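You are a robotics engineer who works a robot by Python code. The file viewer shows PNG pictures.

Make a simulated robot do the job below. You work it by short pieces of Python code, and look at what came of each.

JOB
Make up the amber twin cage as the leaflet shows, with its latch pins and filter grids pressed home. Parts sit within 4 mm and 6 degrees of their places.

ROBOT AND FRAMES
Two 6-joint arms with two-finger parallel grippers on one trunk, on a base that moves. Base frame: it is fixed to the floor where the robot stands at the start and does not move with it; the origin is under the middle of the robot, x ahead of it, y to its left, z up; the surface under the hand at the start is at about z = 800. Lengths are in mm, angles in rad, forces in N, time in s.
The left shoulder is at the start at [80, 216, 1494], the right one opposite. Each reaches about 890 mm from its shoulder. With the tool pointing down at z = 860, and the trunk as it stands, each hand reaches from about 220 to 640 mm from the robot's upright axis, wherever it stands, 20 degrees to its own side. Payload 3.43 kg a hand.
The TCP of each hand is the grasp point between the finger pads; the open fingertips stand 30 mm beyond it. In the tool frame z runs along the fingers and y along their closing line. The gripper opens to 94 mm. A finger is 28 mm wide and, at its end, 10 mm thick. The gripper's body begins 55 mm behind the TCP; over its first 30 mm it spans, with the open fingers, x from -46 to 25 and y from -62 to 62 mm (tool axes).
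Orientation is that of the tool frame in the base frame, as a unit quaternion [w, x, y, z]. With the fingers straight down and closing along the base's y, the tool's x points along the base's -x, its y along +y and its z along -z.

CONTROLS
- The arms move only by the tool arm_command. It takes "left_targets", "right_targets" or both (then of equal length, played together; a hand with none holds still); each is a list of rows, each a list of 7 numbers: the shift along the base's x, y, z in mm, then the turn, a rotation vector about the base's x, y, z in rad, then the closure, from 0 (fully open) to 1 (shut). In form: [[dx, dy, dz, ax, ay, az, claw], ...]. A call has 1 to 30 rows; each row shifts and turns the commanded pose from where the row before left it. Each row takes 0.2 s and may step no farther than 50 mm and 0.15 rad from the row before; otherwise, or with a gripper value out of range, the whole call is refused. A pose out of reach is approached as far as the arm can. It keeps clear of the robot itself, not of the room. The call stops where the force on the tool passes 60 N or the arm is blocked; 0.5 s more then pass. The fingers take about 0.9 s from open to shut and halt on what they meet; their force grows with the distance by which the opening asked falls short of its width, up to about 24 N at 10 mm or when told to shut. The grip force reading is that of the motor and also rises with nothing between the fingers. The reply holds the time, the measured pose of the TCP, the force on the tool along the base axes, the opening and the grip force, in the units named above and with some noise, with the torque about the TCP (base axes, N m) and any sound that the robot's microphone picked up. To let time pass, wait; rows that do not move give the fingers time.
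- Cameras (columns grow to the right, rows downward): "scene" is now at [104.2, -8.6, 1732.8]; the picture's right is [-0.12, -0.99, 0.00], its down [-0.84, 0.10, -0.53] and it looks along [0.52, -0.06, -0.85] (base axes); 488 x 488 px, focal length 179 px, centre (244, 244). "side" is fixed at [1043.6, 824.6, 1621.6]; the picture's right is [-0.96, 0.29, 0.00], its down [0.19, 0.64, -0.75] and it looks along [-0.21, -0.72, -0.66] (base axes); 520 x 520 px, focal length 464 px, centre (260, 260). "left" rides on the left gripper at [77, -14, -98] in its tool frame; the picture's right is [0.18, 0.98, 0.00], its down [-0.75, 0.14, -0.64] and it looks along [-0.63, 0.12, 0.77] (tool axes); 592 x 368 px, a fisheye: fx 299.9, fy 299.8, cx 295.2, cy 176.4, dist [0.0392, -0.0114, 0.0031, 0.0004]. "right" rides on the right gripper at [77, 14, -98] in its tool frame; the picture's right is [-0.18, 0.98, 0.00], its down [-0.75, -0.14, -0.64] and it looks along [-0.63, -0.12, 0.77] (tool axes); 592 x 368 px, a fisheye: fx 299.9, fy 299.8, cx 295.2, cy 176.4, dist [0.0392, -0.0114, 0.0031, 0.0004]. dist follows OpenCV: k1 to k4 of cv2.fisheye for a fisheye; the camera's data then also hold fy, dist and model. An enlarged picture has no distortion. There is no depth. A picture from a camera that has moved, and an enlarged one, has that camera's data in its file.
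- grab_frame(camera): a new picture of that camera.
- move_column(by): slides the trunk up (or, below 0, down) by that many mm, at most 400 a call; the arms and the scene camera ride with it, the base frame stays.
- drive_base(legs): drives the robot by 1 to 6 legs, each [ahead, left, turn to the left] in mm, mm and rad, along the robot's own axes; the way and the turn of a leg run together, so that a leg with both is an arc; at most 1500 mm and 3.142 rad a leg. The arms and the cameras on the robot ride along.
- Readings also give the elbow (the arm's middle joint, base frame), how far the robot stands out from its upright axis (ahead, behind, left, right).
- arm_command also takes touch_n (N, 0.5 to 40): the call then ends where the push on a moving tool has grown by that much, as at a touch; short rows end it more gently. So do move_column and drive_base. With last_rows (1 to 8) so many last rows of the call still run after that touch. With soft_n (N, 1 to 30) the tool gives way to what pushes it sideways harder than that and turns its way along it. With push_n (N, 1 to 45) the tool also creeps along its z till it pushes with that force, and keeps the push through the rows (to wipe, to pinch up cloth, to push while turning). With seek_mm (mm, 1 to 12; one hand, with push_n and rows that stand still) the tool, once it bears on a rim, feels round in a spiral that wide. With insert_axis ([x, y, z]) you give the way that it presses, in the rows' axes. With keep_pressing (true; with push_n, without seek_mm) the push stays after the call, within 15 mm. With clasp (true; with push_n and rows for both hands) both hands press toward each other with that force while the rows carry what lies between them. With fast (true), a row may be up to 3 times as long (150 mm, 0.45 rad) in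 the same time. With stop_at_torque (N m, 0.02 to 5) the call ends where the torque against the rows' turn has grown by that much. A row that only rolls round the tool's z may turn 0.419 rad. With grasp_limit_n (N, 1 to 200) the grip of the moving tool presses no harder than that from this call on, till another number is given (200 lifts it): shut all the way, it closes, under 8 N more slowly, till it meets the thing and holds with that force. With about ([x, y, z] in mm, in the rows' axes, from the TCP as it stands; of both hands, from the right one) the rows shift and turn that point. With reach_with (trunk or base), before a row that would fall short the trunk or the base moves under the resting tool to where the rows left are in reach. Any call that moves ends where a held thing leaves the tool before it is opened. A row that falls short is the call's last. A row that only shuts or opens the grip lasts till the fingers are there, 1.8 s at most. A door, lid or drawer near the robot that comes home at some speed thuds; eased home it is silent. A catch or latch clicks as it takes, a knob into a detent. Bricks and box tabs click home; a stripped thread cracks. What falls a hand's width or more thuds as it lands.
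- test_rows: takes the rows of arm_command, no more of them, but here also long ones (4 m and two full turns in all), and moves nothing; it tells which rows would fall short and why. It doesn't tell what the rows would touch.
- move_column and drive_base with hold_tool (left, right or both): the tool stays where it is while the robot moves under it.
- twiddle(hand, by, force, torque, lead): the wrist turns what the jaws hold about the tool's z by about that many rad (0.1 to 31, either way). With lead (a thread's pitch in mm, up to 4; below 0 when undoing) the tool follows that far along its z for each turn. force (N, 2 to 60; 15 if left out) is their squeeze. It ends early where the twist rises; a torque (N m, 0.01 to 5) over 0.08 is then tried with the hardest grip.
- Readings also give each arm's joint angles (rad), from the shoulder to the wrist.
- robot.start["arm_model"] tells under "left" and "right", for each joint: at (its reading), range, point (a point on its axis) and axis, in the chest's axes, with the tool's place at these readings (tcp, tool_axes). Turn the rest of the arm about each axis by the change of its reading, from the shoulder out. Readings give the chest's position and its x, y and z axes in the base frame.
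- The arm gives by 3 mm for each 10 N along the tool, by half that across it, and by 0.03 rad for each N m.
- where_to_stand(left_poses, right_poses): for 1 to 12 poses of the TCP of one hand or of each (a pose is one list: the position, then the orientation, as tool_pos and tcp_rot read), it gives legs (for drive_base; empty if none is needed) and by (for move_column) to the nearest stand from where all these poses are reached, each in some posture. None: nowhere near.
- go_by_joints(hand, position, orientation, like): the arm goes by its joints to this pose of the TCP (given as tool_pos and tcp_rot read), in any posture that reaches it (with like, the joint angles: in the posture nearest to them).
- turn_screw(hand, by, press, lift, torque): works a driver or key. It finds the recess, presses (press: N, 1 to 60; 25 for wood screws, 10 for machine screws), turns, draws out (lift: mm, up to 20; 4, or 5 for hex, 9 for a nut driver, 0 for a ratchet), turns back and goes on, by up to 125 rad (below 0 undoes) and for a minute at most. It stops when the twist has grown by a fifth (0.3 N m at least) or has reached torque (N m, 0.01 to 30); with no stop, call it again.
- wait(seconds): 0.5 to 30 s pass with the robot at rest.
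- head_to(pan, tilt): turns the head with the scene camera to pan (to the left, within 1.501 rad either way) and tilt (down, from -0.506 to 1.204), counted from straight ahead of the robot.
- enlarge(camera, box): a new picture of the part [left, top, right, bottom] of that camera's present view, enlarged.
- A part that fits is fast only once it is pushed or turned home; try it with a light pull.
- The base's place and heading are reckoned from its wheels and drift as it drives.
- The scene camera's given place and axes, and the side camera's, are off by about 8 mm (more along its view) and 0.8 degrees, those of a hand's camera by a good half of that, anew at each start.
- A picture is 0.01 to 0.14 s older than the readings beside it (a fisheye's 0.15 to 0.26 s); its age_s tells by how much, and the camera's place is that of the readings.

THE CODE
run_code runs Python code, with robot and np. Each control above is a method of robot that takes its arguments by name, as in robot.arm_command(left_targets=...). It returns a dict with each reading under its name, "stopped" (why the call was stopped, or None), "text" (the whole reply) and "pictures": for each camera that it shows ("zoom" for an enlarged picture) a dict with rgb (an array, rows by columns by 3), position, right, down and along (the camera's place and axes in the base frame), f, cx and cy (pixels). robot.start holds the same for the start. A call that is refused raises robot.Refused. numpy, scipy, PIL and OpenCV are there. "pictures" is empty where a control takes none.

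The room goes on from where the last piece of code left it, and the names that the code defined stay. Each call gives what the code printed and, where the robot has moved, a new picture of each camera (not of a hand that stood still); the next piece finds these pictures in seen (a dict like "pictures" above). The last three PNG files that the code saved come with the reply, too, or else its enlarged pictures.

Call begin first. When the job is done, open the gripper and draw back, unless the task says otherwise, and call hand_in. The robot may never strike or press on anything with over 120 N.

Request:
begin()

```text
The code runs in /workdir/runs/start0.
clock: 0.0
left_tool_pos: [653.1, 110.3, 1155.6]
left_tcp_rot: [0.0, 0.001, 1.0, 0.0]
left_contact_force: [-0.4, -0.1, 0.5]
left_moment: [-0.01, 0.04, 0.0]
left_finger_gap: 93.9
left_grasp_force: 0.0
left_joint angles: [-0.18, 0.773, 0.0, 1.237, 0.0, -2.011, 0.182]
left_elbow: [355.7, 166.0, 1261.7]
right_tool_pos: [384.7, -254.5, 1000.9]
right_tcp_rot: [0.0, 0.0, 1.0, 0.0]
right_contact_force: [-0.2, -0.9, 0.4]
right_moment: [0.01, -0.04, 0.0]
right_finger_gap: 93.9
right_grasp_force: 0.1
right_joint angles: [0.129, -0.115, 0.0, 2.04, 0.002, -1.925, -0.129]
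right_elbow: [74.8, -215.4, 1129.0]
trunk travel left (down, up): [-825.0, 15.0]
robot x, y, heading: [-0.4, -0.1, 0.002]
stands out: [700.0, 332.0, 304.0, 317.0]
chest position: [0.0, -0.1, 1493.0]
chest axes: [[1.0, 0.0, -0.0002], [0.0, 1.0, 0.0], [0.0002, 0.0, 1.0]]
head pan, tilt: [-0.115, 1.014]
at 0 s; pictures: scene, right, left, side
```

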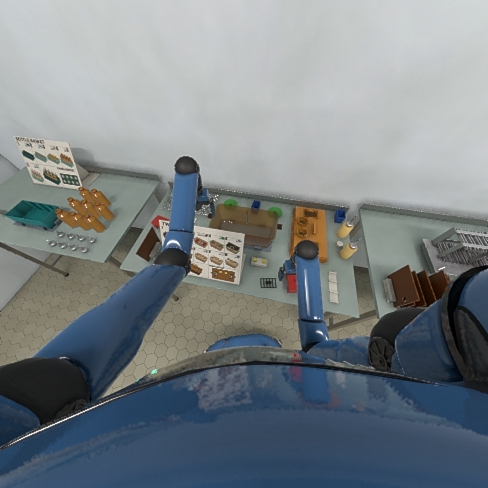

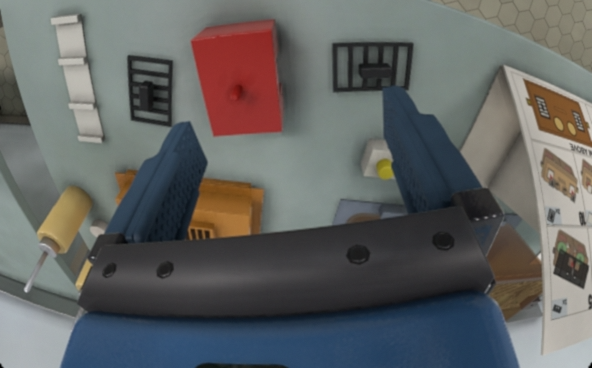

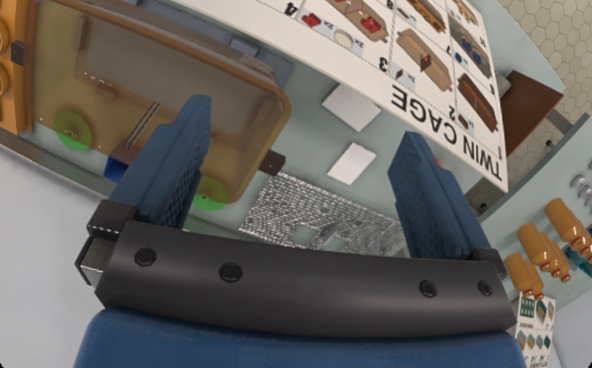

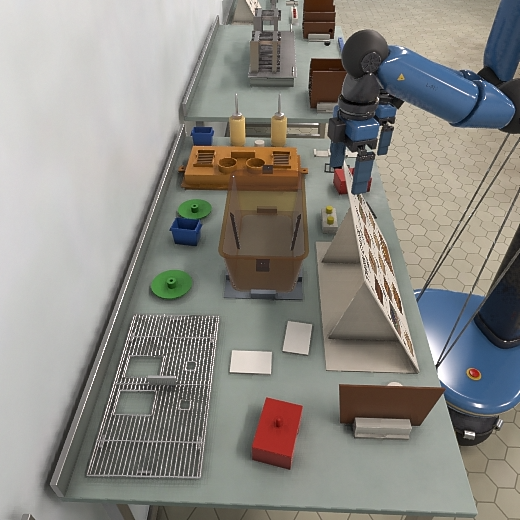

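```python
import os
print(robot.start.keys())
print(robot.start['arm_model'])
r=robot.enlarge(camera='scene', box=[160,205,250,295])
r=robot.enlarge(camera='scene', box=[200,180,290,270])
r=robot.enlarge(camera='scene', box=[270,190,370,310])
print(r['text'])
```

```text
dict_keys(['stopped', 'text', 'clock', 'left_tool_pos', 'left_tcp_rot', 'left_contact_force', 'left_moment', 'left_finger_gap', 'left_grasp_force', 'left_joint angles', 'left_elbow', 'right_tool_pos', 'right_tcp_rot', 'right_contact_force', 'right_moment', 'right_finger_gap', 'right_grasp_force', 'right_joint angles', 'right_elbow', 'trunk travel left (down, up)', 'robot x, y, heading', 'stands out', 'chest position', 'chest axes', 'head pan, tilt', 'pictures', 'arm_model'])
{'left': {'at': [-0.17977, 0.77353, 0.0, 1.23709, 0.00035, -2.0101, 0.18082], 'range': [[-1.8675, 1.8675], [-1.15192, 2.16421], [0.0, 0.0], [0.03491, 2.56563], [-2.86234, 2.86234], [-2.00713, 2.00713], [-3.00197, 3.00197]], 'point': [[79.6, 215.7, 102.1], [79.6, 215.7, 0.2], [154.4, 202.1, -77.6], [354.9, 165.7, -233.2], [460.9, 146.4, -223.4], [653.1, 111.5, -131.4], [653.1, 111.4, -201.4]], 'axis': [[-0.0002, 0.0, 1.0], [-0.1788, -0.9839, 0.0], [0.0, 0.0, 0.0], [-0.1788, -0.9839, 0.0], [-0.8901, 0.1618, -0.426], [-0.179, -0.9838, 0.0004], [-0.0007, 0.0005, 1.0]], 'slides': [False, False, False, False, False, False, False], 'tcp': [653.2, 111.4, -336.4], 'tool_axes': [[-1.0, -0.0008, -0.0007], [-0.0008, 1.0, -0.0005], [0.0007, -0.0005, -1.0]]}, 'right': {'at': [0.12968, -0.11502, 0.0, 2.03977, 0.00087, -1.9244, -0.12881], 'range': [[-1.8675, 1.8675], [-1.15192, 2.16421], [0.0, 0.0], [0.03491, 2.56563], [-2.86234, 2.86234], [-2.00713, 2.00713], [-3.00197, 3.00197]], 'point': [[79.6, -215.6, 102.1], [79.6, -215.6, 0.2], [67.3, -214.0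, -107.8], [74.9, -215.0, -364.1], [182.2, -228.9, -363.5], [383.0, -255.1, -288.6], [383.1, -255.1, -358.6]], 'axis': [[0.0002, 0.0, -1.0], [-0.1293, -0.9916, 0.0], [0.0, 0.0, 0.0], [-0.1293, -0.9916, 0.0], [0.93, -0.1212, 0.3469], [-0.129, -0.9916, -0.0008], [0.0008, 0.0007, -1.0]], 'slides': [False, False, False, False, False, False, False], 'tcp': [383.2, -255.0, -493.6], 'tool_axes': [[-1.0, 0.0005, -0.0008], [0.0005, 1.0, 0.0007], [0.0008, 0.0007, -1.0]]}}
4.07 times; it has an f, cx and cy of its own
at 0 s; pictures: 002_zoom.png, 003_zoom.png, 004_zoom.png
```

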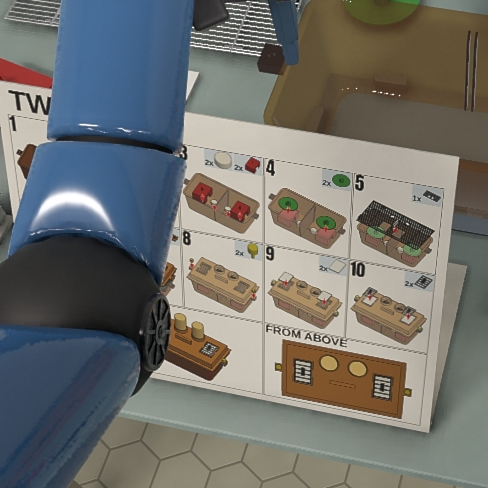

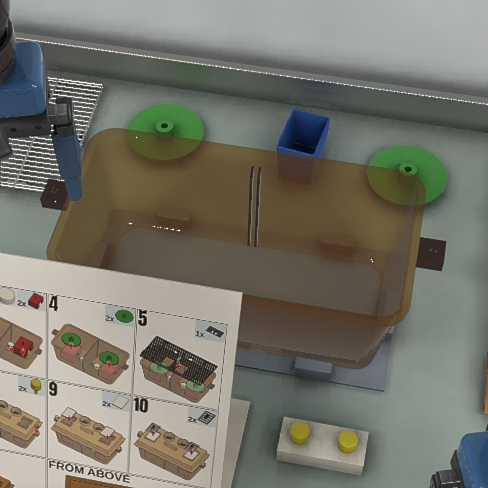

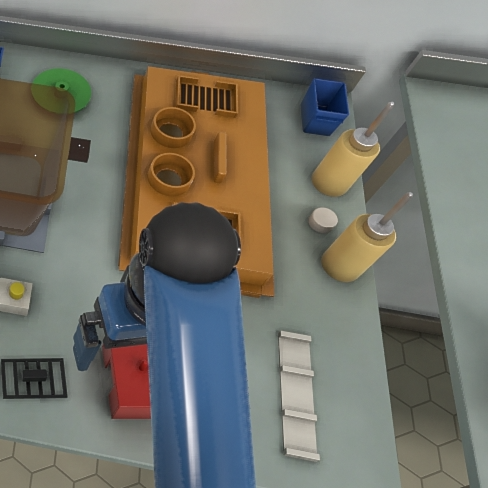

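```python
import numpy as np, cv2
from PIL import Image
from scipy.spatial.transform import Rotation as Rot
np.set_printoptions(precision=3,suppress=True,linewidth=150)
ST=dict(robot.start)
def upd(r):
    global ST
    for k,v in r.items():
        if k not in('pictures',): ST[k]=v
    return r
def pos(h): return np.array(ST[h+'_tool_pos'],float)
def q2R(q): return Rot.from_quat([q[1],q[2],q[3],q[0]]).as_matrix()
def R2q(R):
    q=Rot.from_matrix(R).as_quat(); return [q[3],q[0],q[1],q[2]]
def rot(h): return q2R(ST[h+'_tcp_rot'])
def ray(p,u,v):
    if 'dist' in p and p.get('dist') is not None and p.get('model')=='fisheye':
        K=np.array([[p['f'],0,p['cx']],[0,p.get('fy',p['f']),p['cy']],[0,0,1.]])
        x=(u-p['cx'])/p['f']; y=(v-p['cy'])/p.get('fy',p['f'])
        td=np.hypot(x,y); k=p['dist']; t=td
        for i in range(20):
            t=td/(1+k[0]*t**2+k[1]*t**4+k[2]*t**6+k[3]*t**8)
        s=np.sin(t)/td if td>1e-9 else 1
        d=np.array(p['right'])*x*s+np.array(p['down'])*y*s+np.array(p['along'])*np.cos(t)
    else:
        d=np.array(p['right'])*(u-p['cx'])/p['f']+np.array(p['down'])*(v-p['cy'])/p['f']+np.array(p['along'])
    return np.array(p['position'],float),d/np.linalg.norm(d)
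def onz(p,u,v,z):
    o,d=ray(p,u,v); return o+d*(z-o[2])/d[2]
def proj(p,X):
    X=np.array(X,float)-np.array(p['position'])
    x,y,z=X@np.array(p['right']),X@np.array(p['down']),X@np.array(p['along'])
    if p.get('model')=='fisheye':
        r=np.hypot(x,y); t=np.arctan2(r,z); k=p['dist']
        td=t*(1+k[0]*t**2+k[1]*t**4+k[2]*t**6+k[3]*t**8)
        return np.array([p['cx']+p['f']*td*x/r,p['cy']+p.get('fy',p['f'])*td*y/r])
    return np.array([p['cx']+p['f']*x/z,p['cy']+p['f']*y/z])
def tri(*obs):
    A=np.zeros((3,3));b=np.zeros(3);rs=[]
    for p,u,v in obs:
        o,d=ray(p,u,v);M=np.eye(3)-np.outer(d,d);A+=M;b+=M@o;rs.append((o,M))
    X=np.linalg.solve(A,b)
    return X,[round(float(np.linalg.norm(M@(X-o))),1) for o,M in rs]
for k,p in robot.start['pictures'].items():
    print(k,{a:b for a,b in p.items() if a!='rgb'})
r=robot.enlarge(camera='side', box=[70,280,280,490])
r=robot.enlarge(camera='side', box=[160,80,380,300])
r=robot.enlarge(camera='side', box=[240,280,460,500])
print({a:b for a,b in r['pictures']['zoom'].items() if a!='rgb'})
```

```text
scene {'position': array([ 104.2,   -8.6, 1732.8]), 'right': array([-0.115, -0.993,  0.   ]), 'down': array([-0.843,  0.098, -0.528]), 'along': array([ 0.525, -0.061, -0.849]), 'f': 178.6, 'cx': 244.0, 'cy': 244.0, 'age_s': 0.049}
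right {'position': array([ 307. , -241.3, 1096.9]), 'right': array([0.185, 0.983, 0.001]), 'down': array([ 0.753, -0.142,  0.643]), 'along': array([ 0.632, -0.118, -0.766]), 'f': 299.9, 'cx': 295.2, 'cy': 176.4, 'fy': 299.8, 'dist': array([ 0.039, -0.011,  0.003,  0.   ]), 'model': 'fisheye', 'age_s': 0.22}
left {'position': array([ 576.6,   97.3, 1255.3]), 'right': array([-0.185,  0.983, -0.   ]), 'down': array([0.753, 0.142, 0.643]), 'along': array([ 0.632,  0.119, -0.766]), 'f': 299.9, 'cx': 295.2, 'cy': 176.4, 'fy': 299.8, 'dist': array([ 0.039, -0.011,  0.003,  0.   ]), 'model': 'fisheye', 'age_s': 0.168}
side {'position': array([1043.6,  824.6, 1621.6]), 'right': array([-0.958,  0.288,  0.   ]), 'down': array([ 0.191,  0.636, -0.748]), 'along': array([-0.215, -0.716, -0.664]), 'f': 464.4, 'cx': 260.0, 'cy': 260.0, 'age_s': 0.036}
{'position': array([1043.6,  824.6, 1621.6]), 'right': array([-0.958,  0.288,  0.   ]), 'down': array([ 0.191,  0.636, -0.748]), 'along': array([-0.215, -0.716, -0.664]), 'f': 1097.7, 'cx': 47.3, 'cy': -47.3, 'age_s': 0.036}
at 0 s; pictures: 005_zoom.png, 006_zoom.png, 007_zoom.png
```

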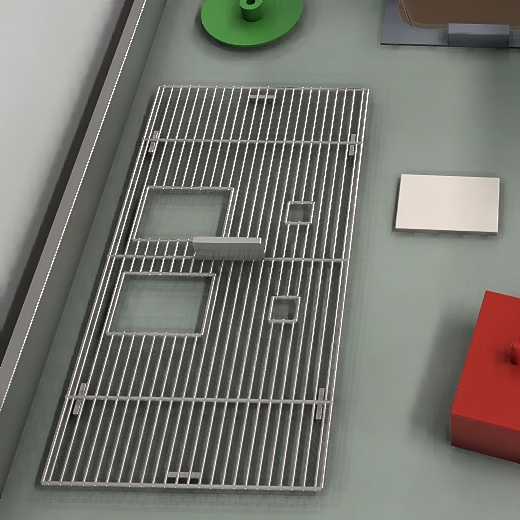

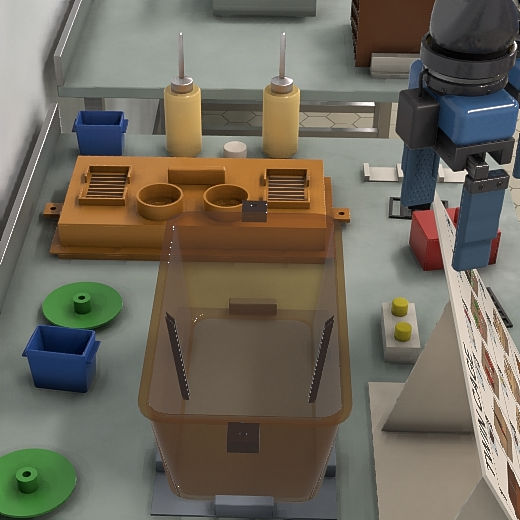

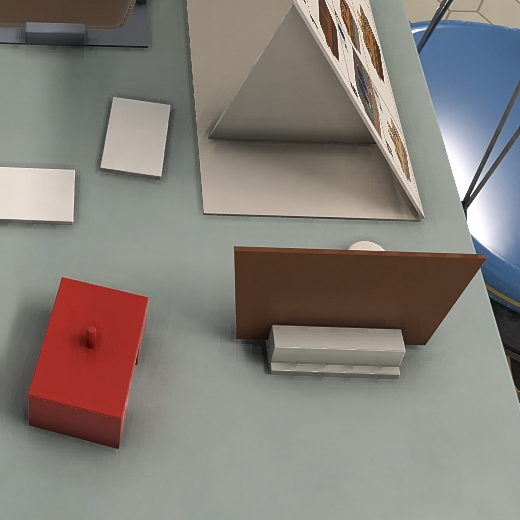

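```python
GR={'left':0.0,'right':0.0}
def Rz(a): return Rot.from_euler('z',a).as_matrix()
def Rx(a): return Rot.from_euler('x',a).as_matrix()
def Ry(a): return Rot.from_euler('y',a).as_matrix()
R0=np.diag([-1.,1,-1])
def down(yaw_deg,tilt_deg=0):
    # tilt>0: fingers lean ahead (toward the hand's own heading)
    return Rz(np.radians(yaw_deg))@Ry(-np.radians(tilt_deg))@R0
def mkrows(h,p=None,R=None,g=None,step=40,astep=0.13,p0=None,Rs=None):
    p0=pos(h) if p0 is None else p0; Rs=rot(h) if Rs is None else Rs
    d=np.zeros(3) if p is None else np.array(p,float)-p0
    rv=np.zeros(3) if R is None else Rot.from_matrix(R@Rs.T).as_rotvec()
    n=int(max(1,np.ceil(np.linalg.norm(d)/step),np.ceil(np.linalg.norm(rv)/astep)))
    g=GR[h] if g is None else g
    return [[float(x) for x in list(d/n)+list(rv/n)+[g]] for i in range(n)]
def info(h):
    R=rot(h); 
    e=Rot.from_matrix(R@R0.T).as_euler('ZYX',degrees=True)
    print(h,'p',pos(h),'ypr',e.round(1),'F',ST[h+'_contact_force'],'M',ST[h+'_moment'],'gap',ST[h+'_finger_gap'],'gf',ST[h+'_grasp_force'],'t',ST['clock'])
def cmd(h,rows,quiet=False,**kw):
    r=None
    for i in range(0,len(rows),30):
        r=upd(robot.arm_command(**{h+'_targets':rows[i:i+30]},**kw))
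        GR[h]=rows[min(i+29,len(rows)-1)][6]
        if r['stopped']:
            print('STOPPED:',r['stopped']); break
    extra=[l for l in r['text'].split('\n') if not any(l.startswith(s) for s in ('clock','left_','right_','trunk travel','robot x','stands out','chest ','head pan','at '))]
    if extra and not quiet: print('  |',' | '.join(extra))
    if not quiet: info(h)
    return r
def move(h,p=None,R=None,g=None,step=40,astep=0.13,quiet=False,**kw):
    return cmd(h,mkrows(h,p,R,g,step,astep),quiet=quiet,**kw)
def rel(h,d,**kw): return move(h,pos(h)+np.array(d,float),**kw)
def test(h,p=None,R=None):
    rows=mkrows(h,p,R)
    if len(rows)>30: rows=mkrows(h,p,R,step=150,astep=0.4)
    r=robot.test_rows(**{h+'_targets':rows}); print(r['text']); return r
def grab(c): return robot.grab_frame(camera=c)['pictures'][c]
def zoom(c,box): return robot.enlarge(camera=c,box=[int(b) for b in box])['pictures']['zoom']
test('left',[560,420,1200])
r=move('left',[560,420,1200]); print(r['text'])
z1=zoom('scene',[158,212,248,292])
z2=zoom('scene',[158,215,208,265])
z3=zoom('scene',[198,222,248,272])
```

```text
left hand would fall short: row 1, 2, 3, 4, 5, 6, 7, 8, 9 (row 1: joint 5 at its end (1 is at the shoulder); short by 34.0 mm and 0.0 rad; no clear posture reaches the last pose from here; it does with the base -100.0 mm ahead and 0.0 to the left; it does with the tool turned by [0.367, -0.367, 0.0] rad about the base axes; with reach_with the robot looks for a place from which the rows are in reach)
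  | left hand out of reach, approached as far as the arm can: row 1 (row 1: joint 5 at its end (1 is at the shoulder); short by 34.0 mm and 0.0 rad) | left joints allow a turn about the tool's z of: [3.142, -2.793]
left p [ 654.9  113.3 1157.5] ypr [0. 0. 0.] F [-0.3, 0.4, -1.1] M [-0.01, -0.04, 0.0] gap 93.9 gf 0.0 t 0.7
clock: 0.7
left_tool_pos: [654.9, 113.3, 1157.5]
left_tcp_rot: [0.0, 0.0, 1.0, 0.0]
left_contact_force: [-0.3, 0.4, -1.1]
left_moment: [-0.01, -0.04, 0.0]
left_finger_gap: 93.9
left_grasp_force: 0.0
left_joint angles: [-0.176, 0.773, 0.0, 1.236, 0.0, -2.009, 0.176]
left_elbow: [353.3, 167.9, 1263.7]
left hand out of reach, approached as far as the arm can: row 1 (row 1: joint 5 at its end (1 is at the shoulder); short by 34.0 mm and 0.0 rad)
right_tool_pos: [385.0, -254.5, 1000.5]
right_tcp_rot: [0.0, 0.0, 1.0, 0.0]
right_contact_force: [0.2, -0.6, -0.1]
right_moment: [0.03, -0.01, -0.01]
right_finger_gap: 93.9
right_grasp_force: 0.0
right_joint angles: [0.129, -0.115, 0.0, 2.039, 0.0, -1.923, -0.129]
right_elbow: [74.8, -215.4, 1129.0]
left joints allow a turn about the tool's z of: [3.142, -2.793]
trunk travel left (down, up): [-825.0, 15.0]
robot x, y, heading: [-0.4, -0.1, 0.002]
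stands out: [700.0, 332.0, 304.0, 317.0]
chest position: [0.0, 0.0, 1493.0]
chest axes: [[1.0, 0.0, -0.0003], [0.0, 1.0, -0.0001], [0.0003, 0.0001, 1.0]]
head pan, tilt: [-0.115, 1.014]
at 1 s; pictures: scene, side, 010_zoom.png, 011_zoom.png, 012_zoom.png
```

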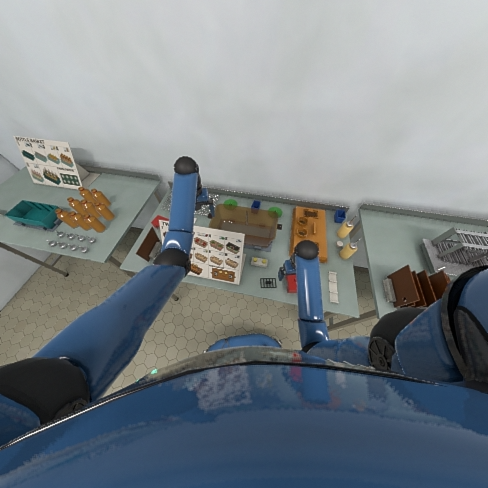

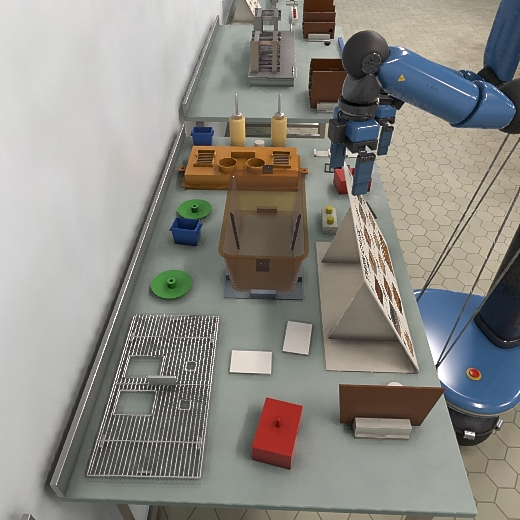

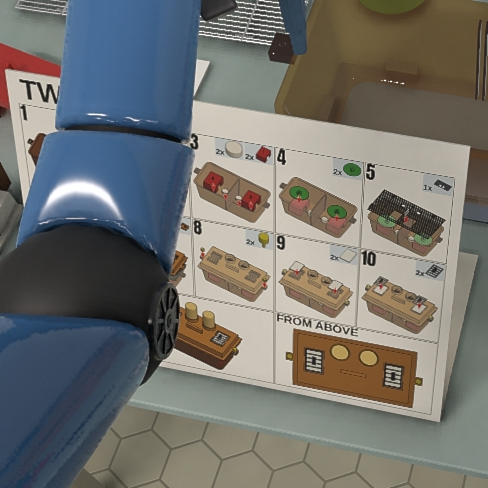

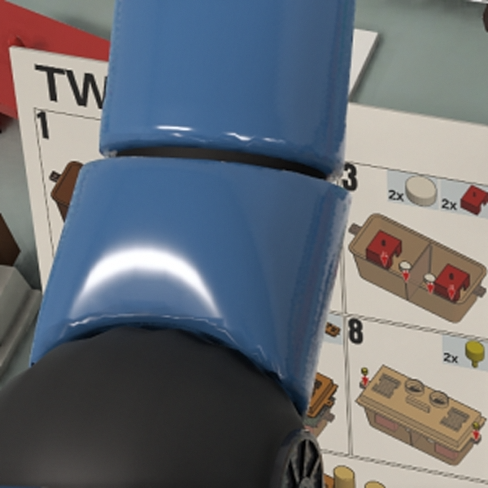

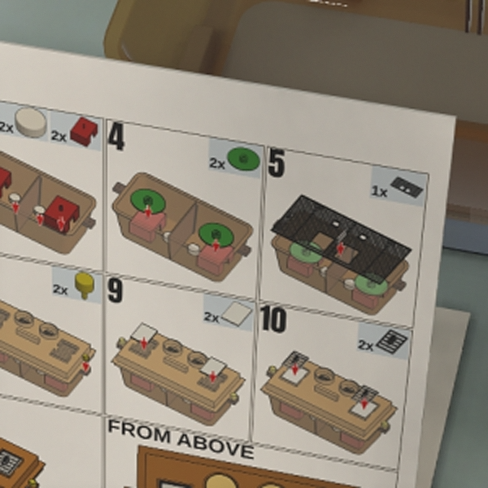

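```python
from scipy.optimize import least_squares
AM=robot.start['arm_model']
def fk_chest(h,q,full=False):
    m=AM[h]; Rr=np.eye(3); t=np.zeros(3); pts=[]
    for i in range(7):
        a=np.array(m['axis'][i]); p=np.array(m['point'][i])
        pts.append(Rr@p+t)
        if np.linalg.norm(a)<0.5: continue
        Ri=Rot.from_rotvec(a/np.linalg.norm(a)*(q[i]-m['at'][i])).as_matrix()
        t=Rr@(p-Ri@p)+t; Rr=Rr@Ri
    P=Rr@np.array(m['tcp'])+t; Rt=Rr@np.array(m['tool_axes']).T
    return (P,Rt,pts) if full else (P,Rt)
def chest(base=None,dz=0):
    if base is None:
        return np.array(ST['chest position'])+[0,0,dz],np.array(ST['chest axes']).T
    return np.array([base[0],base[1],ST['chest position'][2]+dz]),Rz(base[2])
def fk(h,q,base=None,dz=0,full=False):
    c,Rc=chest(base,dz); P,R,pts=fk_chest(h,q,True)
    return (Rc@P+c,Rc@R,[Rc@x+c for x in pts]) if full else (Rc@P+c,Rc@R)
IDX=[0,1,3,4,5,6]
def ik(h,p,R,q0=None,base=None,dz=0):
    rg=np.array(AM[h]['range'])[IDX]
    q0=np.array(ST[h+'_joint angles'] if q0 is None else q0,float)
    x0=np.clip(q0[IDX],rg[:,0]+1e-3,rg[:,1]-1e-3)
    def f(x):
        q=np.zeros(7);q[IDX]=x;P,Rt=fk(h,q,base,dz)
        return np.r_[P-p,300*Rot.from_matrix(Rt@R.T).as_rotvec()]
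    s=least_squares(f,x0,bounds=(rg[:,0],rg[:,1]),max_nfev=60)
    q=np.zeros(7);q[IDX]=s.x
    return q,float(np.linalg.norm(s.fun)),float(np.min(np.minimum(s.x-rg[:,0],rg[:,1]-s.x)))
for h in('left','right'): print(fk(h,ST[h+'_joint angles'])[0],pos(h))
# reach map, tool down
for z in [820,860,900,950,1000,1050,1100,1150,1180]:
    ok=[r_ for r_ in range(100,800,20) if ik('left',np.array([79.6+r_,215.7,z]),down(0))[1]<1]
    print(z,(min(ok),max(ok)) if ok else None)
# arc
rows=[];p=pos('left');c=np.array([79.6,215.7,0]);
for i in range(14):
    pn=c+Rz(0.06)@(p-c); pn[2]-=0.5
    rows.append([*(pn-p),0,0,0.06,0]); p=pn
print(robot.test_rows(left_targets=[[float(x) for x in r] for r in rows])['text'])
```

```text
[ 653.435  113.605 1155.753] [ 654.9  113.3 1157.5]
[ 383.252 -255.034  999.077] [ 385.  -254.5 1000.5]
820 (100, 500)
860 (100, 520)
900 (100, 560)
950 (100, 580)
1000 (100, 620)
1050 (120, 640)
1100 (540, 640)
1150 (580, 660)
1180 (620, 660)
every row is in reach
at 1 s; pictures: scene, side
```

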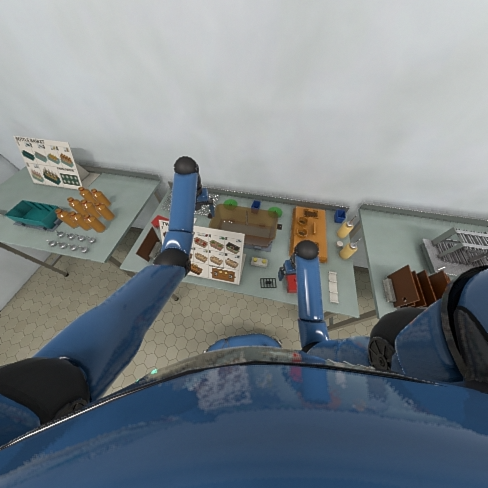

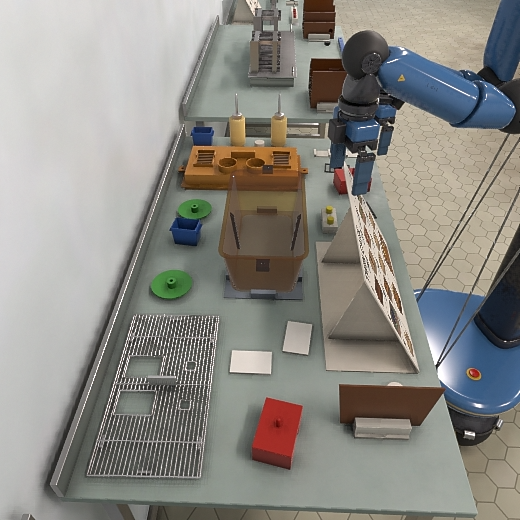

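```python
cmd('left',[[float(x) for x in r] for r in rows])
z1=zoom('scene',[156,212,248,292])
z2=zoom('scene',[158,215,208,265])
z3=zoom('scene',[158,240,218,290])
```

```text
| left joints allow a turn about the tool's z of: [3.142, -2.793]
left p [ 536.8  576.3 1151. ] ypr [48.2 -0.1 -0.3] F [-0.2, -0.1, 0.2] M [0.03, 0.0, -0.03] gap 93.9 gf 0.0 t 4.0
at 4 s; pictures: scene, left, side, 017_zoom.png, 018_zoom.png, 019_zoom.png
```

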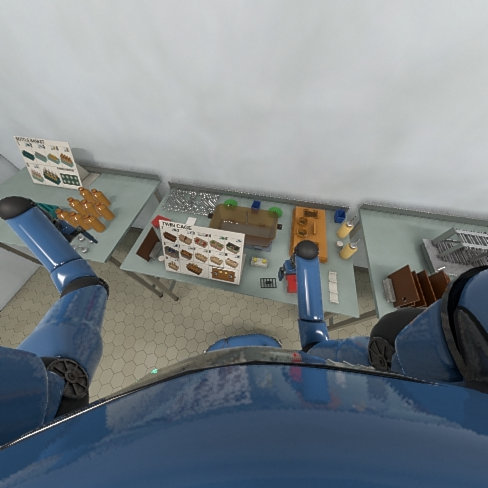

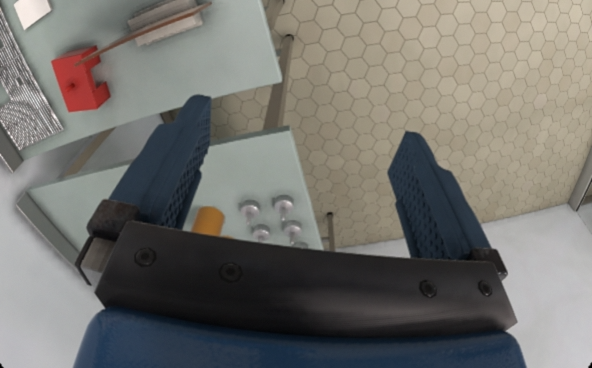

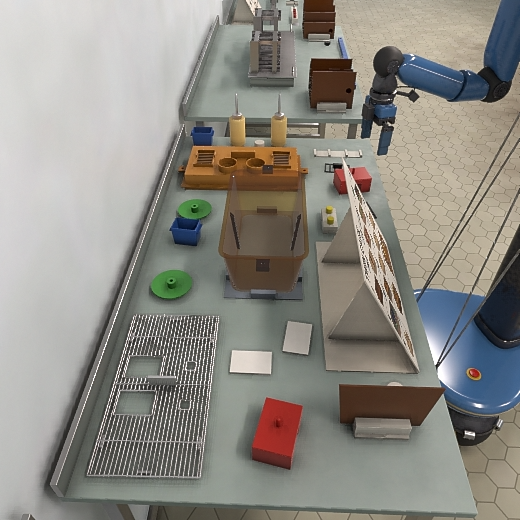

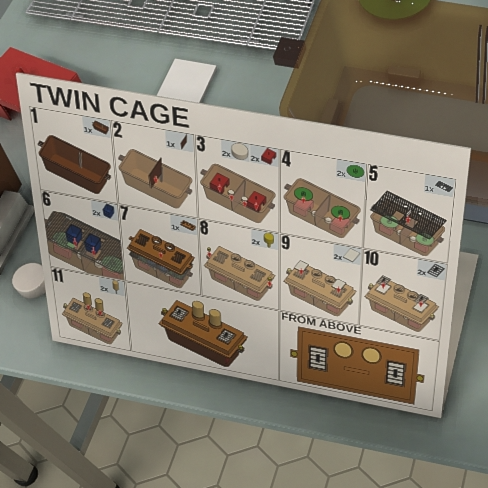

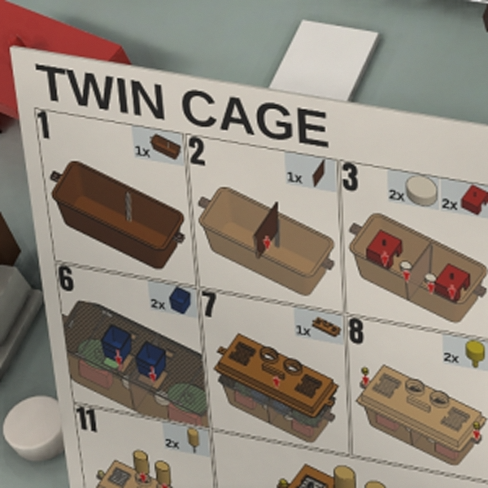

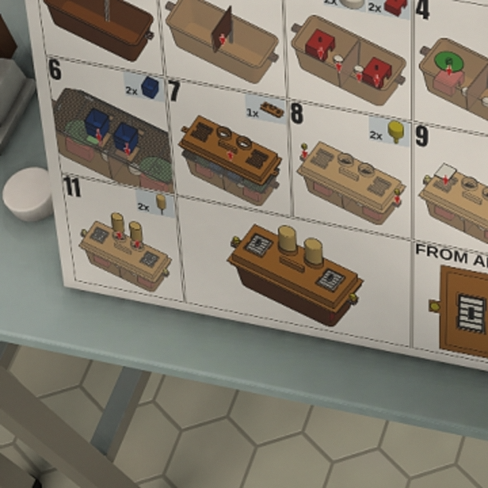

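```python
sc=seen['scene']; sd=seen['side']
print('leaf TL',tri((z1,17,73),(sd,364,283)))
print('leaf TR',tri((z1,471,148),(sd,343,159)))
print('leaf BL',tri((z1,53,341),(sd,418,370)))
print('leaf BR',onz(z1,441,418,800))
for n,(u,v) in dict(tblNL=(474,516),tblFL=(60,495),tblFR=(188,137),tblNR=(363,140),redL=(278,425),div=(388,400),pad1=(251,362),pad2=(297,338),grid_c=(160,382),gridA=(88,476),gridB=(202,477),gridC=(219,316),gridD=(134,316),green1=(171,285),green2=(194,210),blue1=(186,240),blue2=(203,143),pins=(329,225),bot1=(238,144),bot2=(279,144)).items():
    print(n,onz(sd,u,v,800))
za=zoom('scene',[120,180,220,280])
zb=zoom('scene',[200,185,300,285])
zc=zoom('scene',[270,195,370,305])
```

```text
leaf TL (array([ 706.527,  332.909, 1061.76 ]), [3.5, 3.5])
leaf TR (array([ 569.848,  -65.702, 1065.639]), [0.5, 0.5])
leaf BL (array([559.304, 375.378, 805.454]), [5.5, 5.5])
leaf BR [426.869 -19.411 800.   ]
tblNL [623.033 647.044 800.   ]
tblFL [1275.48   416.563  800.   ]
tblFR [ 837.474 -812.223  800.   ]
tblNR [ 212.342 -599.29   800.   ]
redL [880.883 401.665 800.   ]
div [654.511 413.813 800.   ]
pad1 [890.495 247.713 800.   ]
pad2 [774.053 214.925 800.   ]
grid_c [1083.236  241.652  800.   ]
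gridA [1229.259  397.175  800.   ]
gridB [1038.712  456.191  800.   ]
gridC [926.739 100.876 800.   ]
gridD [1117.654   43.55   800.   ]
green1 [1019.041  -34.577  800.   ]
green2 [ 903.797 -336.805  800.   ]
blue1 [ 951.96  -201.095  800.   ]
blue2 [ 792.515 -748.787  800.   ]
pins [ 541.416 -149.924  800.   ]
bot1 [ 669.886 -703.838  800.   ]
bot2 [ 524.416 -660.158  800.   ]
at 4 s; pictures: 021_zoom.png, 022_zoom.png, 023_zoom.png
```

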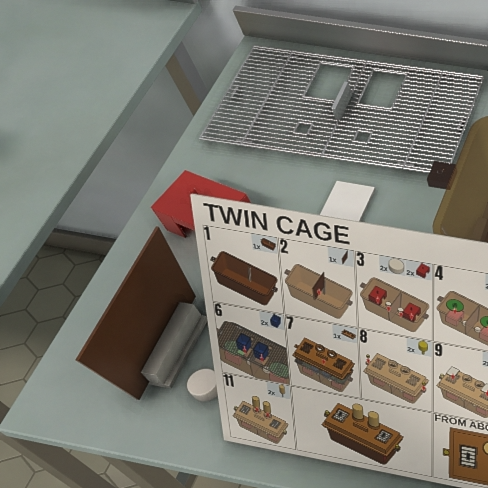

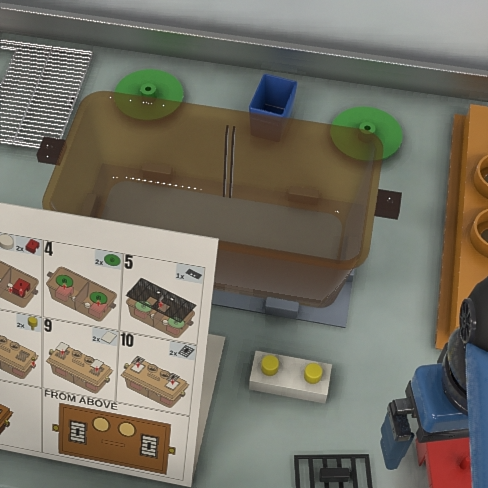

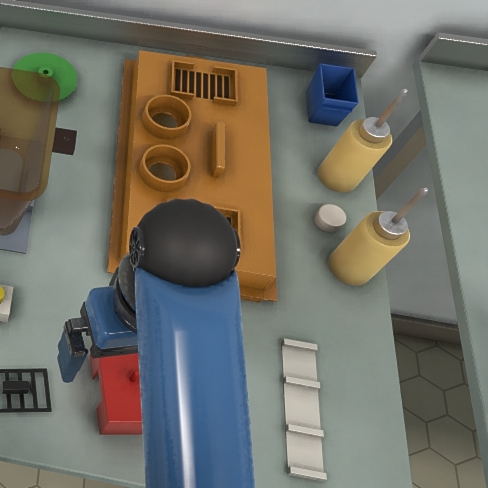

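```python
z=zoom('side',[340,0,520,180]); z=zoom('side',[340,170,520,470]); z=zoom('scene',[100,240,380,400])
q=R2q(down(-18.4))
for P in ([1083,241,840],[1019,-35,830],[952,-201,860],[792,-749,860]):
    print(P,robot.where_to_stand(left_poses=[P+q])['text'])
```

```text
[1083, 241, 840] legs: [[300.0, 150.0, 0.0], [0.0, 0.0, -0.524]]
by: -300.0
[1019, -35, 830] legs: [[225.0, 0.0, 0.0], [0.0, 0.0, -1.047]]
by: -300.0
[952, -201, 860] legs: [[225.0, 0.0, 0.0], [0.0, 0.0, -1.571]]
by: -200.0
[792, -749, 860] legs: None
by: None
at 4 s; pictures: scene, side, 024_zoom.png, 025_zoom.png, 026_zoom.png
```

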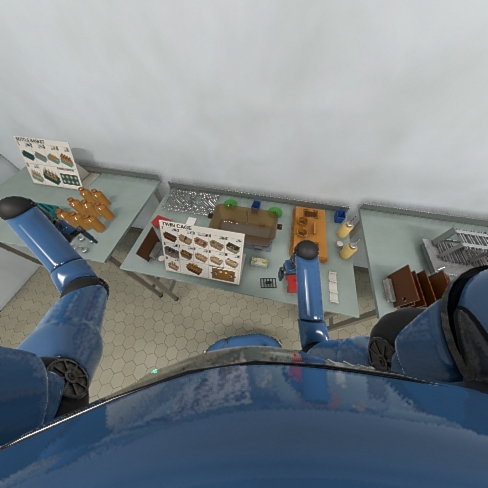

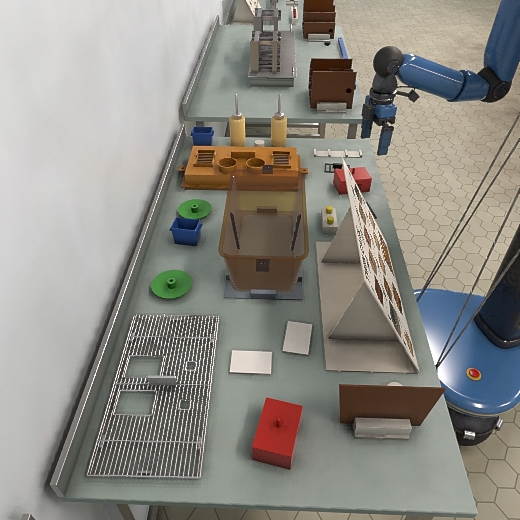

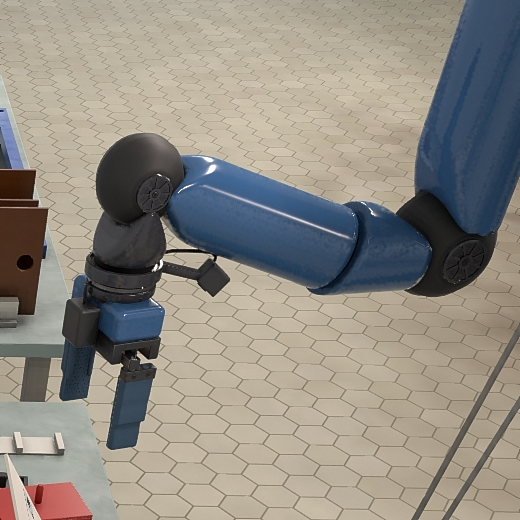

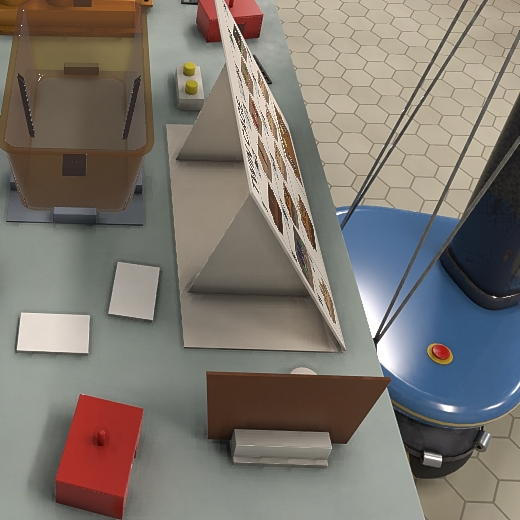

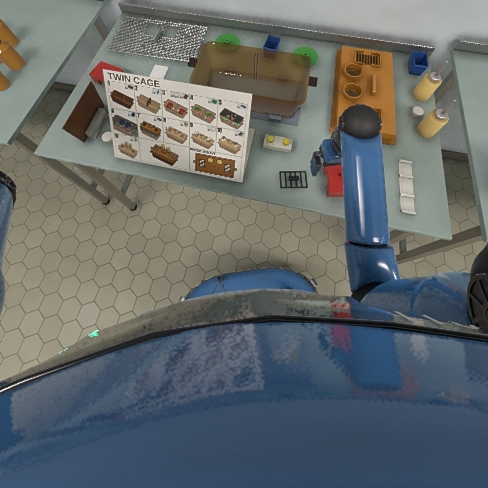

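```python
TA=-18.4
RT=Rz(np.radians(TA))
def T(u,v,z): return RT@np.array([u,v,z],float)
def Ti(P): return RT.T@np.array(P,float)
CAM={'left':np.array([77,-14,-98.]),'right':np.array([77,14,-98.])}
def chk(h,wps,base=None,dz=0,q=None,p=None,R=None,verbose=True):
    p=pos(h) if p is None else p;R=rot(h) if R is None else R;q=ST[h+'_joint angles'] if q is None else q;ok=True
    for (pn,Rn) in wps:
        pn=np.array(pn,float);rv=Rot.from_matrix(Rn@R.T).as_rotvec()
        n=int(max(1,np.ceil(np.linalg.norm(pn-p)/60),np.ceil(np.linalg.norm(rv)/0.2)));we=0;wm=9
        for i in range(1,n+1):
            q,e,m=ik(h,p+(pn-p)*i/n,Rot.from_rotvec(rv*i/n).as_matrix()@R,q,base,dz);we=max(we,e);wm=min(wm,m)
        if verbose: print(pn.round(0),'err %.1f margin %.2f'%(we,wm),q.round(2),'elbow',fk(h,q,base,dz,True)[2][3].round(0))
        ok&=we<1;p,R=pn,Rn
    return ok
for P in [(706,333,1062),(570,-66,1065),(427,-19,800),(559,375,805)]: print(Ti(P))
wps=[([536,576,1151],down(48,30)),([440,440,1100],down(20,35)),(T(385,430,1040),down(TA,38))]
chk('left',wps)
```

```text
[ 564.795  538.824 1062.   ]
[ 561.692  117.294 1065.   ]
[411.167 116.753 800.   ]
[412.053 532.276 805.   ]
[ 536.  576. 1151.] err 0.0 margin 0.10 [ 0.63  0.46  0.    1.69 -0.1  -1.64  0.17] elbow [ 237.  331. 1185.]
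[ 440.  440. 1100.] err 0.0 margin 0.38 [ 0.63 -0.04  0.    2.18  0.16 -1.54 -0.24] elbow [  97.  229. 1129.]
[ 501.  286. 1040.] err 0.0 margin 0.41 [ 0.35 -0.07  0.    1.99  0.4  -1.38 -0.64] elbow [  89.  219. 1129.]
at 4 s; pictures: none, as the robot has not moved
```

```python
for p,R in wps: move('left',p,R)
```

```text
| left joints allow a turn about the tool's z of: [3.142, -2.793]
left p [ 536.   574.9 1150.5] ypr [ 48.1 -29.9   0.1] F [0.8, -0.3, 0.9] M [0.0, 0.03, 0.02] gap 93.9 gf 0.0 t 5.6
  | left joints allow a turn about the tool's z of: [2.618, -3.142]
left p [ 443.5  443.9 1100.5] ypr [ 19.8 -35.4   0.2] F [0.5, -0.6, -0.2] M [0.0, 0.01, 0.02] gap 93.9 gf 0.0 t 7.1
  | left joints allow a turn about the tool's z of: [2.269, -3.491]
left p [ 496.   281.4 1038.9] ypr [-18.2 -37.9  -0.2] F [0.3, -0.2, 0.7] M [0.01, 0.01, 0.0] gap 93.9 gf 0.0 t 8.9
at 9 s; pictures: scene, left, side
```

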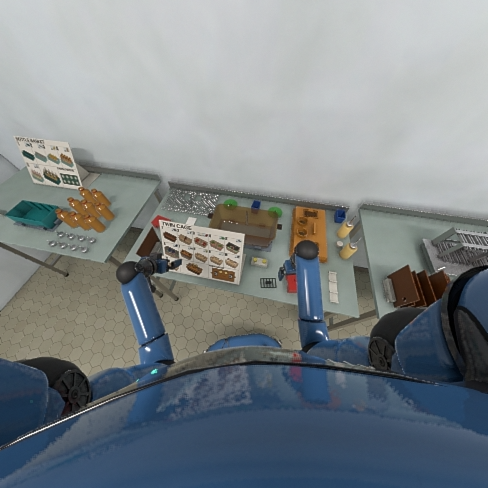

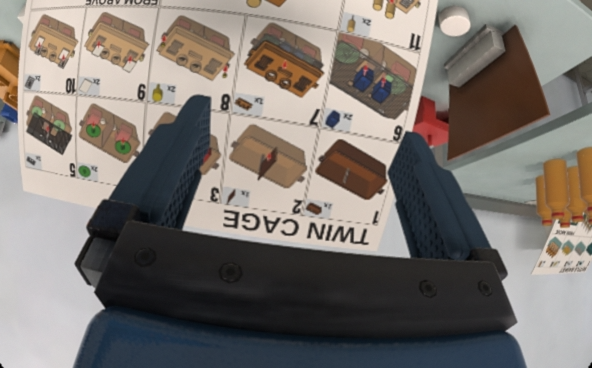

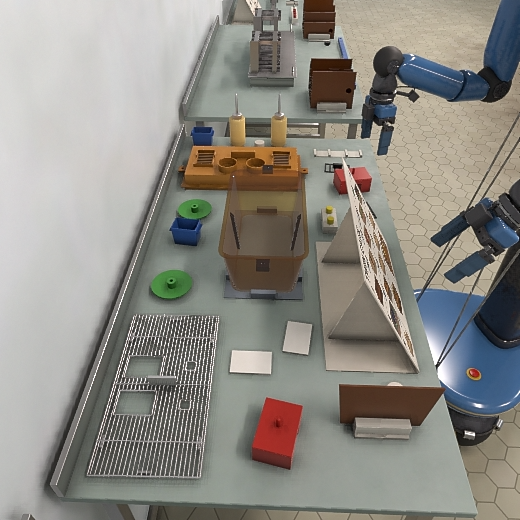

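```python
def projN(p,X):
    X=np.asarray(X,float)-np.array(p['position'])
    x,y,z=X@np.array(p['right']),X@np.array(p['down']),X@np.array(p['along'])
    if p.get('model')=='fisheye':
        r=np.hypot(x,y)+1e-9; t=np.arctan2(r,z); k=p['dist']
        td=t*(1+k[0]*t**2+k[1]*t**4+k[2]*t**6+k[3]*t**8)
        return p['cx']+p['f']*td*x/r,p['cy']+p.get('fy',p['f'])*td*y/r
    return p['cx']+p['f']*x/z,p['cy']+p['f']*y/z
def rect(p,o,ex,ey,w,h,s):
    xs,ys=np.meshgrid(np.arange(int(w*s))/s,np.arange(int(h*s))/s)
    X=np.array(o)+xs[...,None]*np.array(ex)+ys[...,None]*np.array(ey)
    u,v=projN(p,X)
    return cv2.remap(np.ascontiguousarray(p['rgb']),(u-0.5).astype(np.float32),(v-0.5).astype(np.float32),cv2.INTER_CUBIC)
NS=[0]
def save(a,name=None):
    NS[0]+=1; Image.fromarray(np.ascontiguousarray(a)).save(name or 'v%03d.png'%NS[0])
def zoomat(c,pts,margin=3,p=None):
    p=grab(c) if p is None else p
    u,v=projN(p,np.array(pts)); H,W=p['rgb'].shape[:2]
    return zoom(c,[max(0,u.min()-margin),max(0,v.min()-margin),min(W,u.max()+margin),min(H,v.max()+margin)])
LO=T(563,537,1063); Lx=T(0,-1,0); Ly=T(-151.5,0,-261); Ly/=np.linalg.norm(Ly)
def panel(c,x0,y0,w,h,s=7):
    o=LO+Lx*x0+Ly*y0
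    z=zoomat(c,[o,o+Lx*w,o+Ly*h,o+Lx*w+Ly*h])
    return rect(z,o,Lx,Ly,w,h,s),z
robot.wait(seconds=0.5)
save(rect(grab('left'),LO-10*Lx-10*Ly,Lx,Ly,440,320,2))
a,z=panel('left',5,115,90,95); print(z['rgb'].shape,z['f'],z['cx'],z['cy'],z['along'])
b,z=panel('left',88,115,90,95)
save(np.hstack([a,b]))
a,z=panel('left',5,30,90,95)
b,z=panel('left',88,30,90,95)
save(np.hstack([a,b]))
```

```text
(592, 592, 3) 1124.9 8.9 721.5 [ 0.957 -0.192 -0.219]
at 9 s; pictures: scene, side, v001.png, v002.png, v003.png
```

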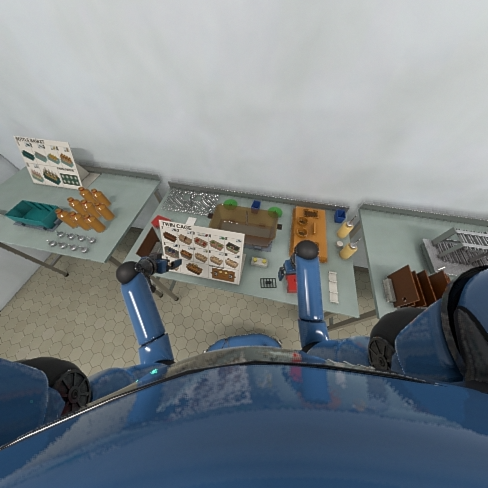

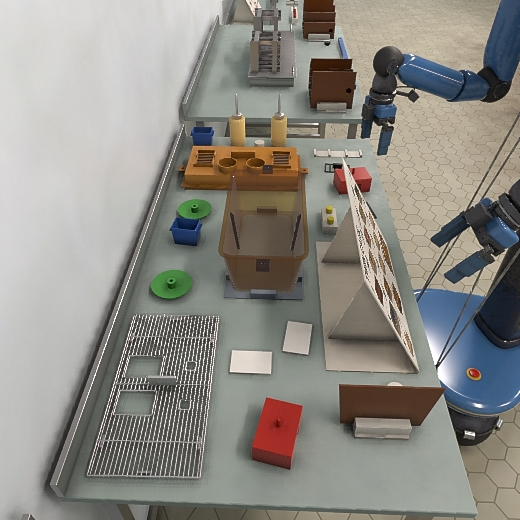

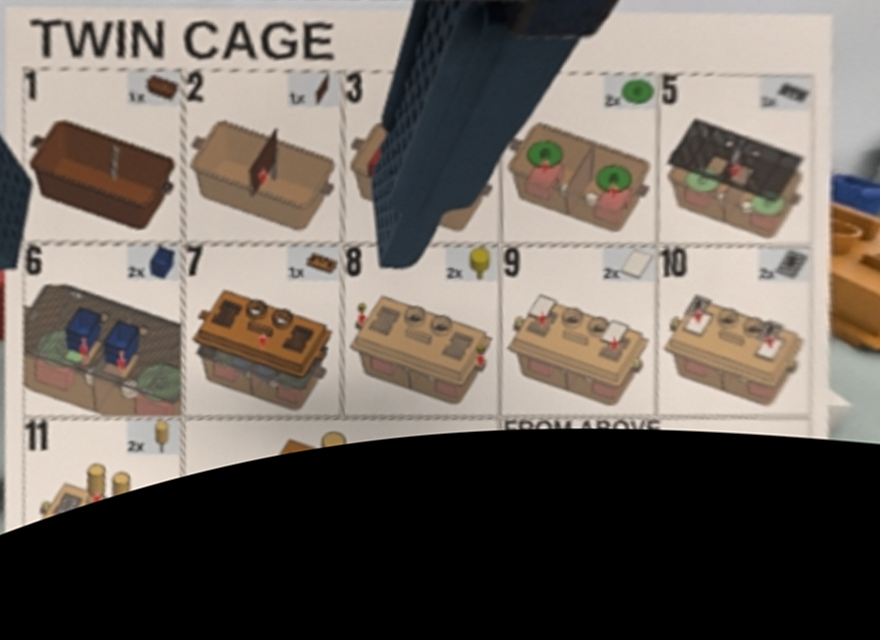

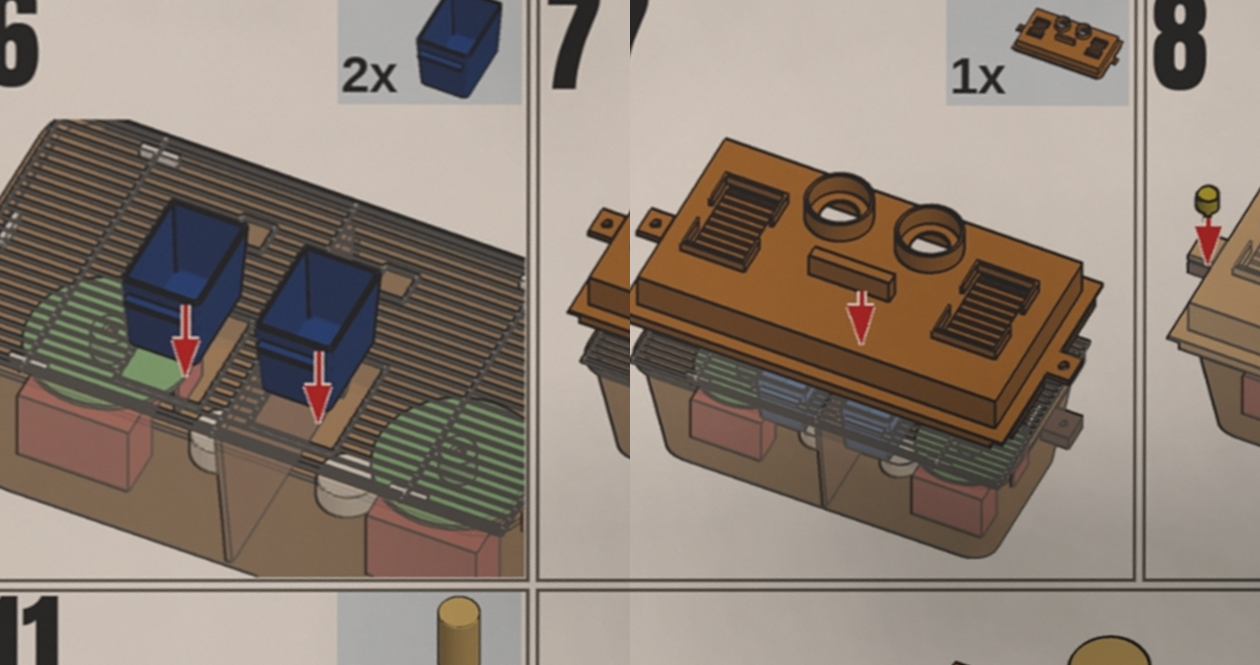

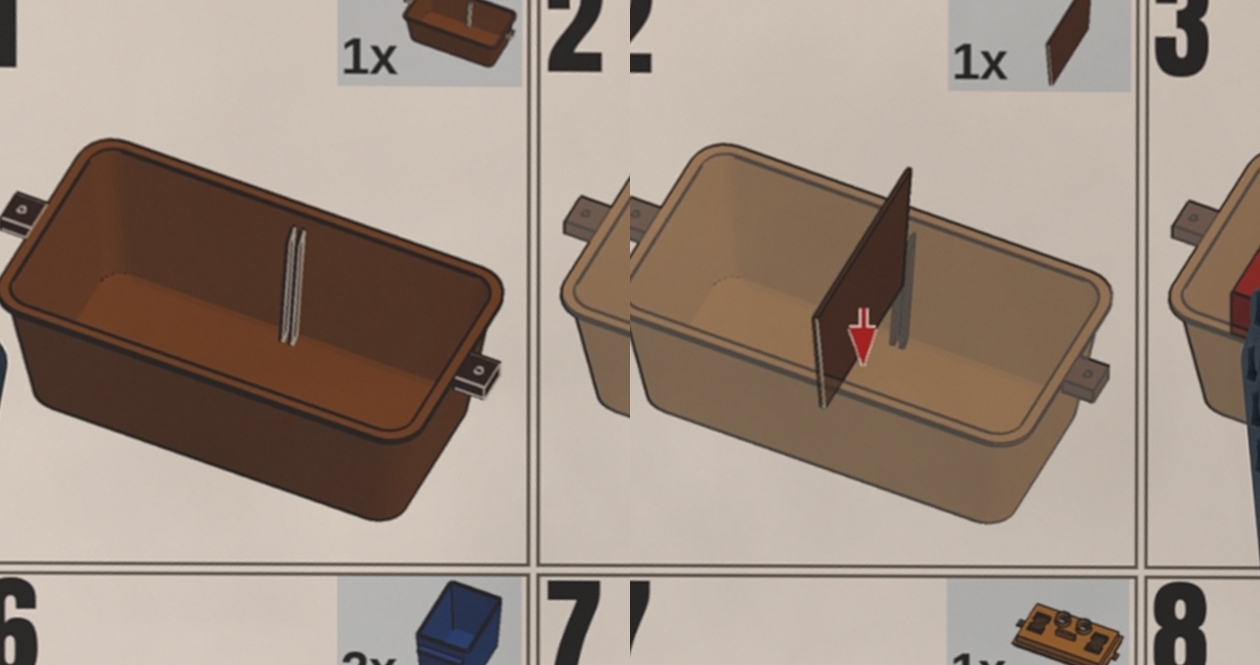

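```python
def move(h,p=None,R=None,g=None,step=40,astep=0.13,quiet=False,settle=2,**kw):
    rows=mkrows(h,p,R,g,step,astep)
    rows+= [[0,0,0,0,0,0,rows[-1][6]]]*settle
    return cmd(h,rows,quiet=quiet,**kw)
def wait(s=0.5): return upd(robot.wait(seconds=s))
wait(); info('left')
move('left',T(385,305,1040),down(TA,38))
PAN={}
def pan(i,s=8):
    r_,c_=divmod(i-1,5)
    a,z=panel('left',0+79.5*c_,23+87*r_,84,90,s); PAN[i]=(a,z); return a
wait()
save(np.hstack([pan(3),pan(4)]))
save(np.hstack([pan(8),pan(9)]))
```

```text
left p [ 496.4  281.4 1038.5] ypr [-17.9 -38.   -0.3] F [-1.0, -0.1, 0.8] M [0.0, 0.02, 0.0] gap 93.9 gf 0.0 t 9.9
  | left joints allow a turn about the tool's z of: [2.618, -3.316]
left p [ 464.9  169.6 1040.3] ypr [-18.7 -37.7   0.2] F [-0.1, 0.6, 0.8] M [-0.02, 0.02, 0.0] gap 93.9 gf 0.1 t 11.2
at 12 s; pictures: scene, left, side, v004.png, v005.png
```

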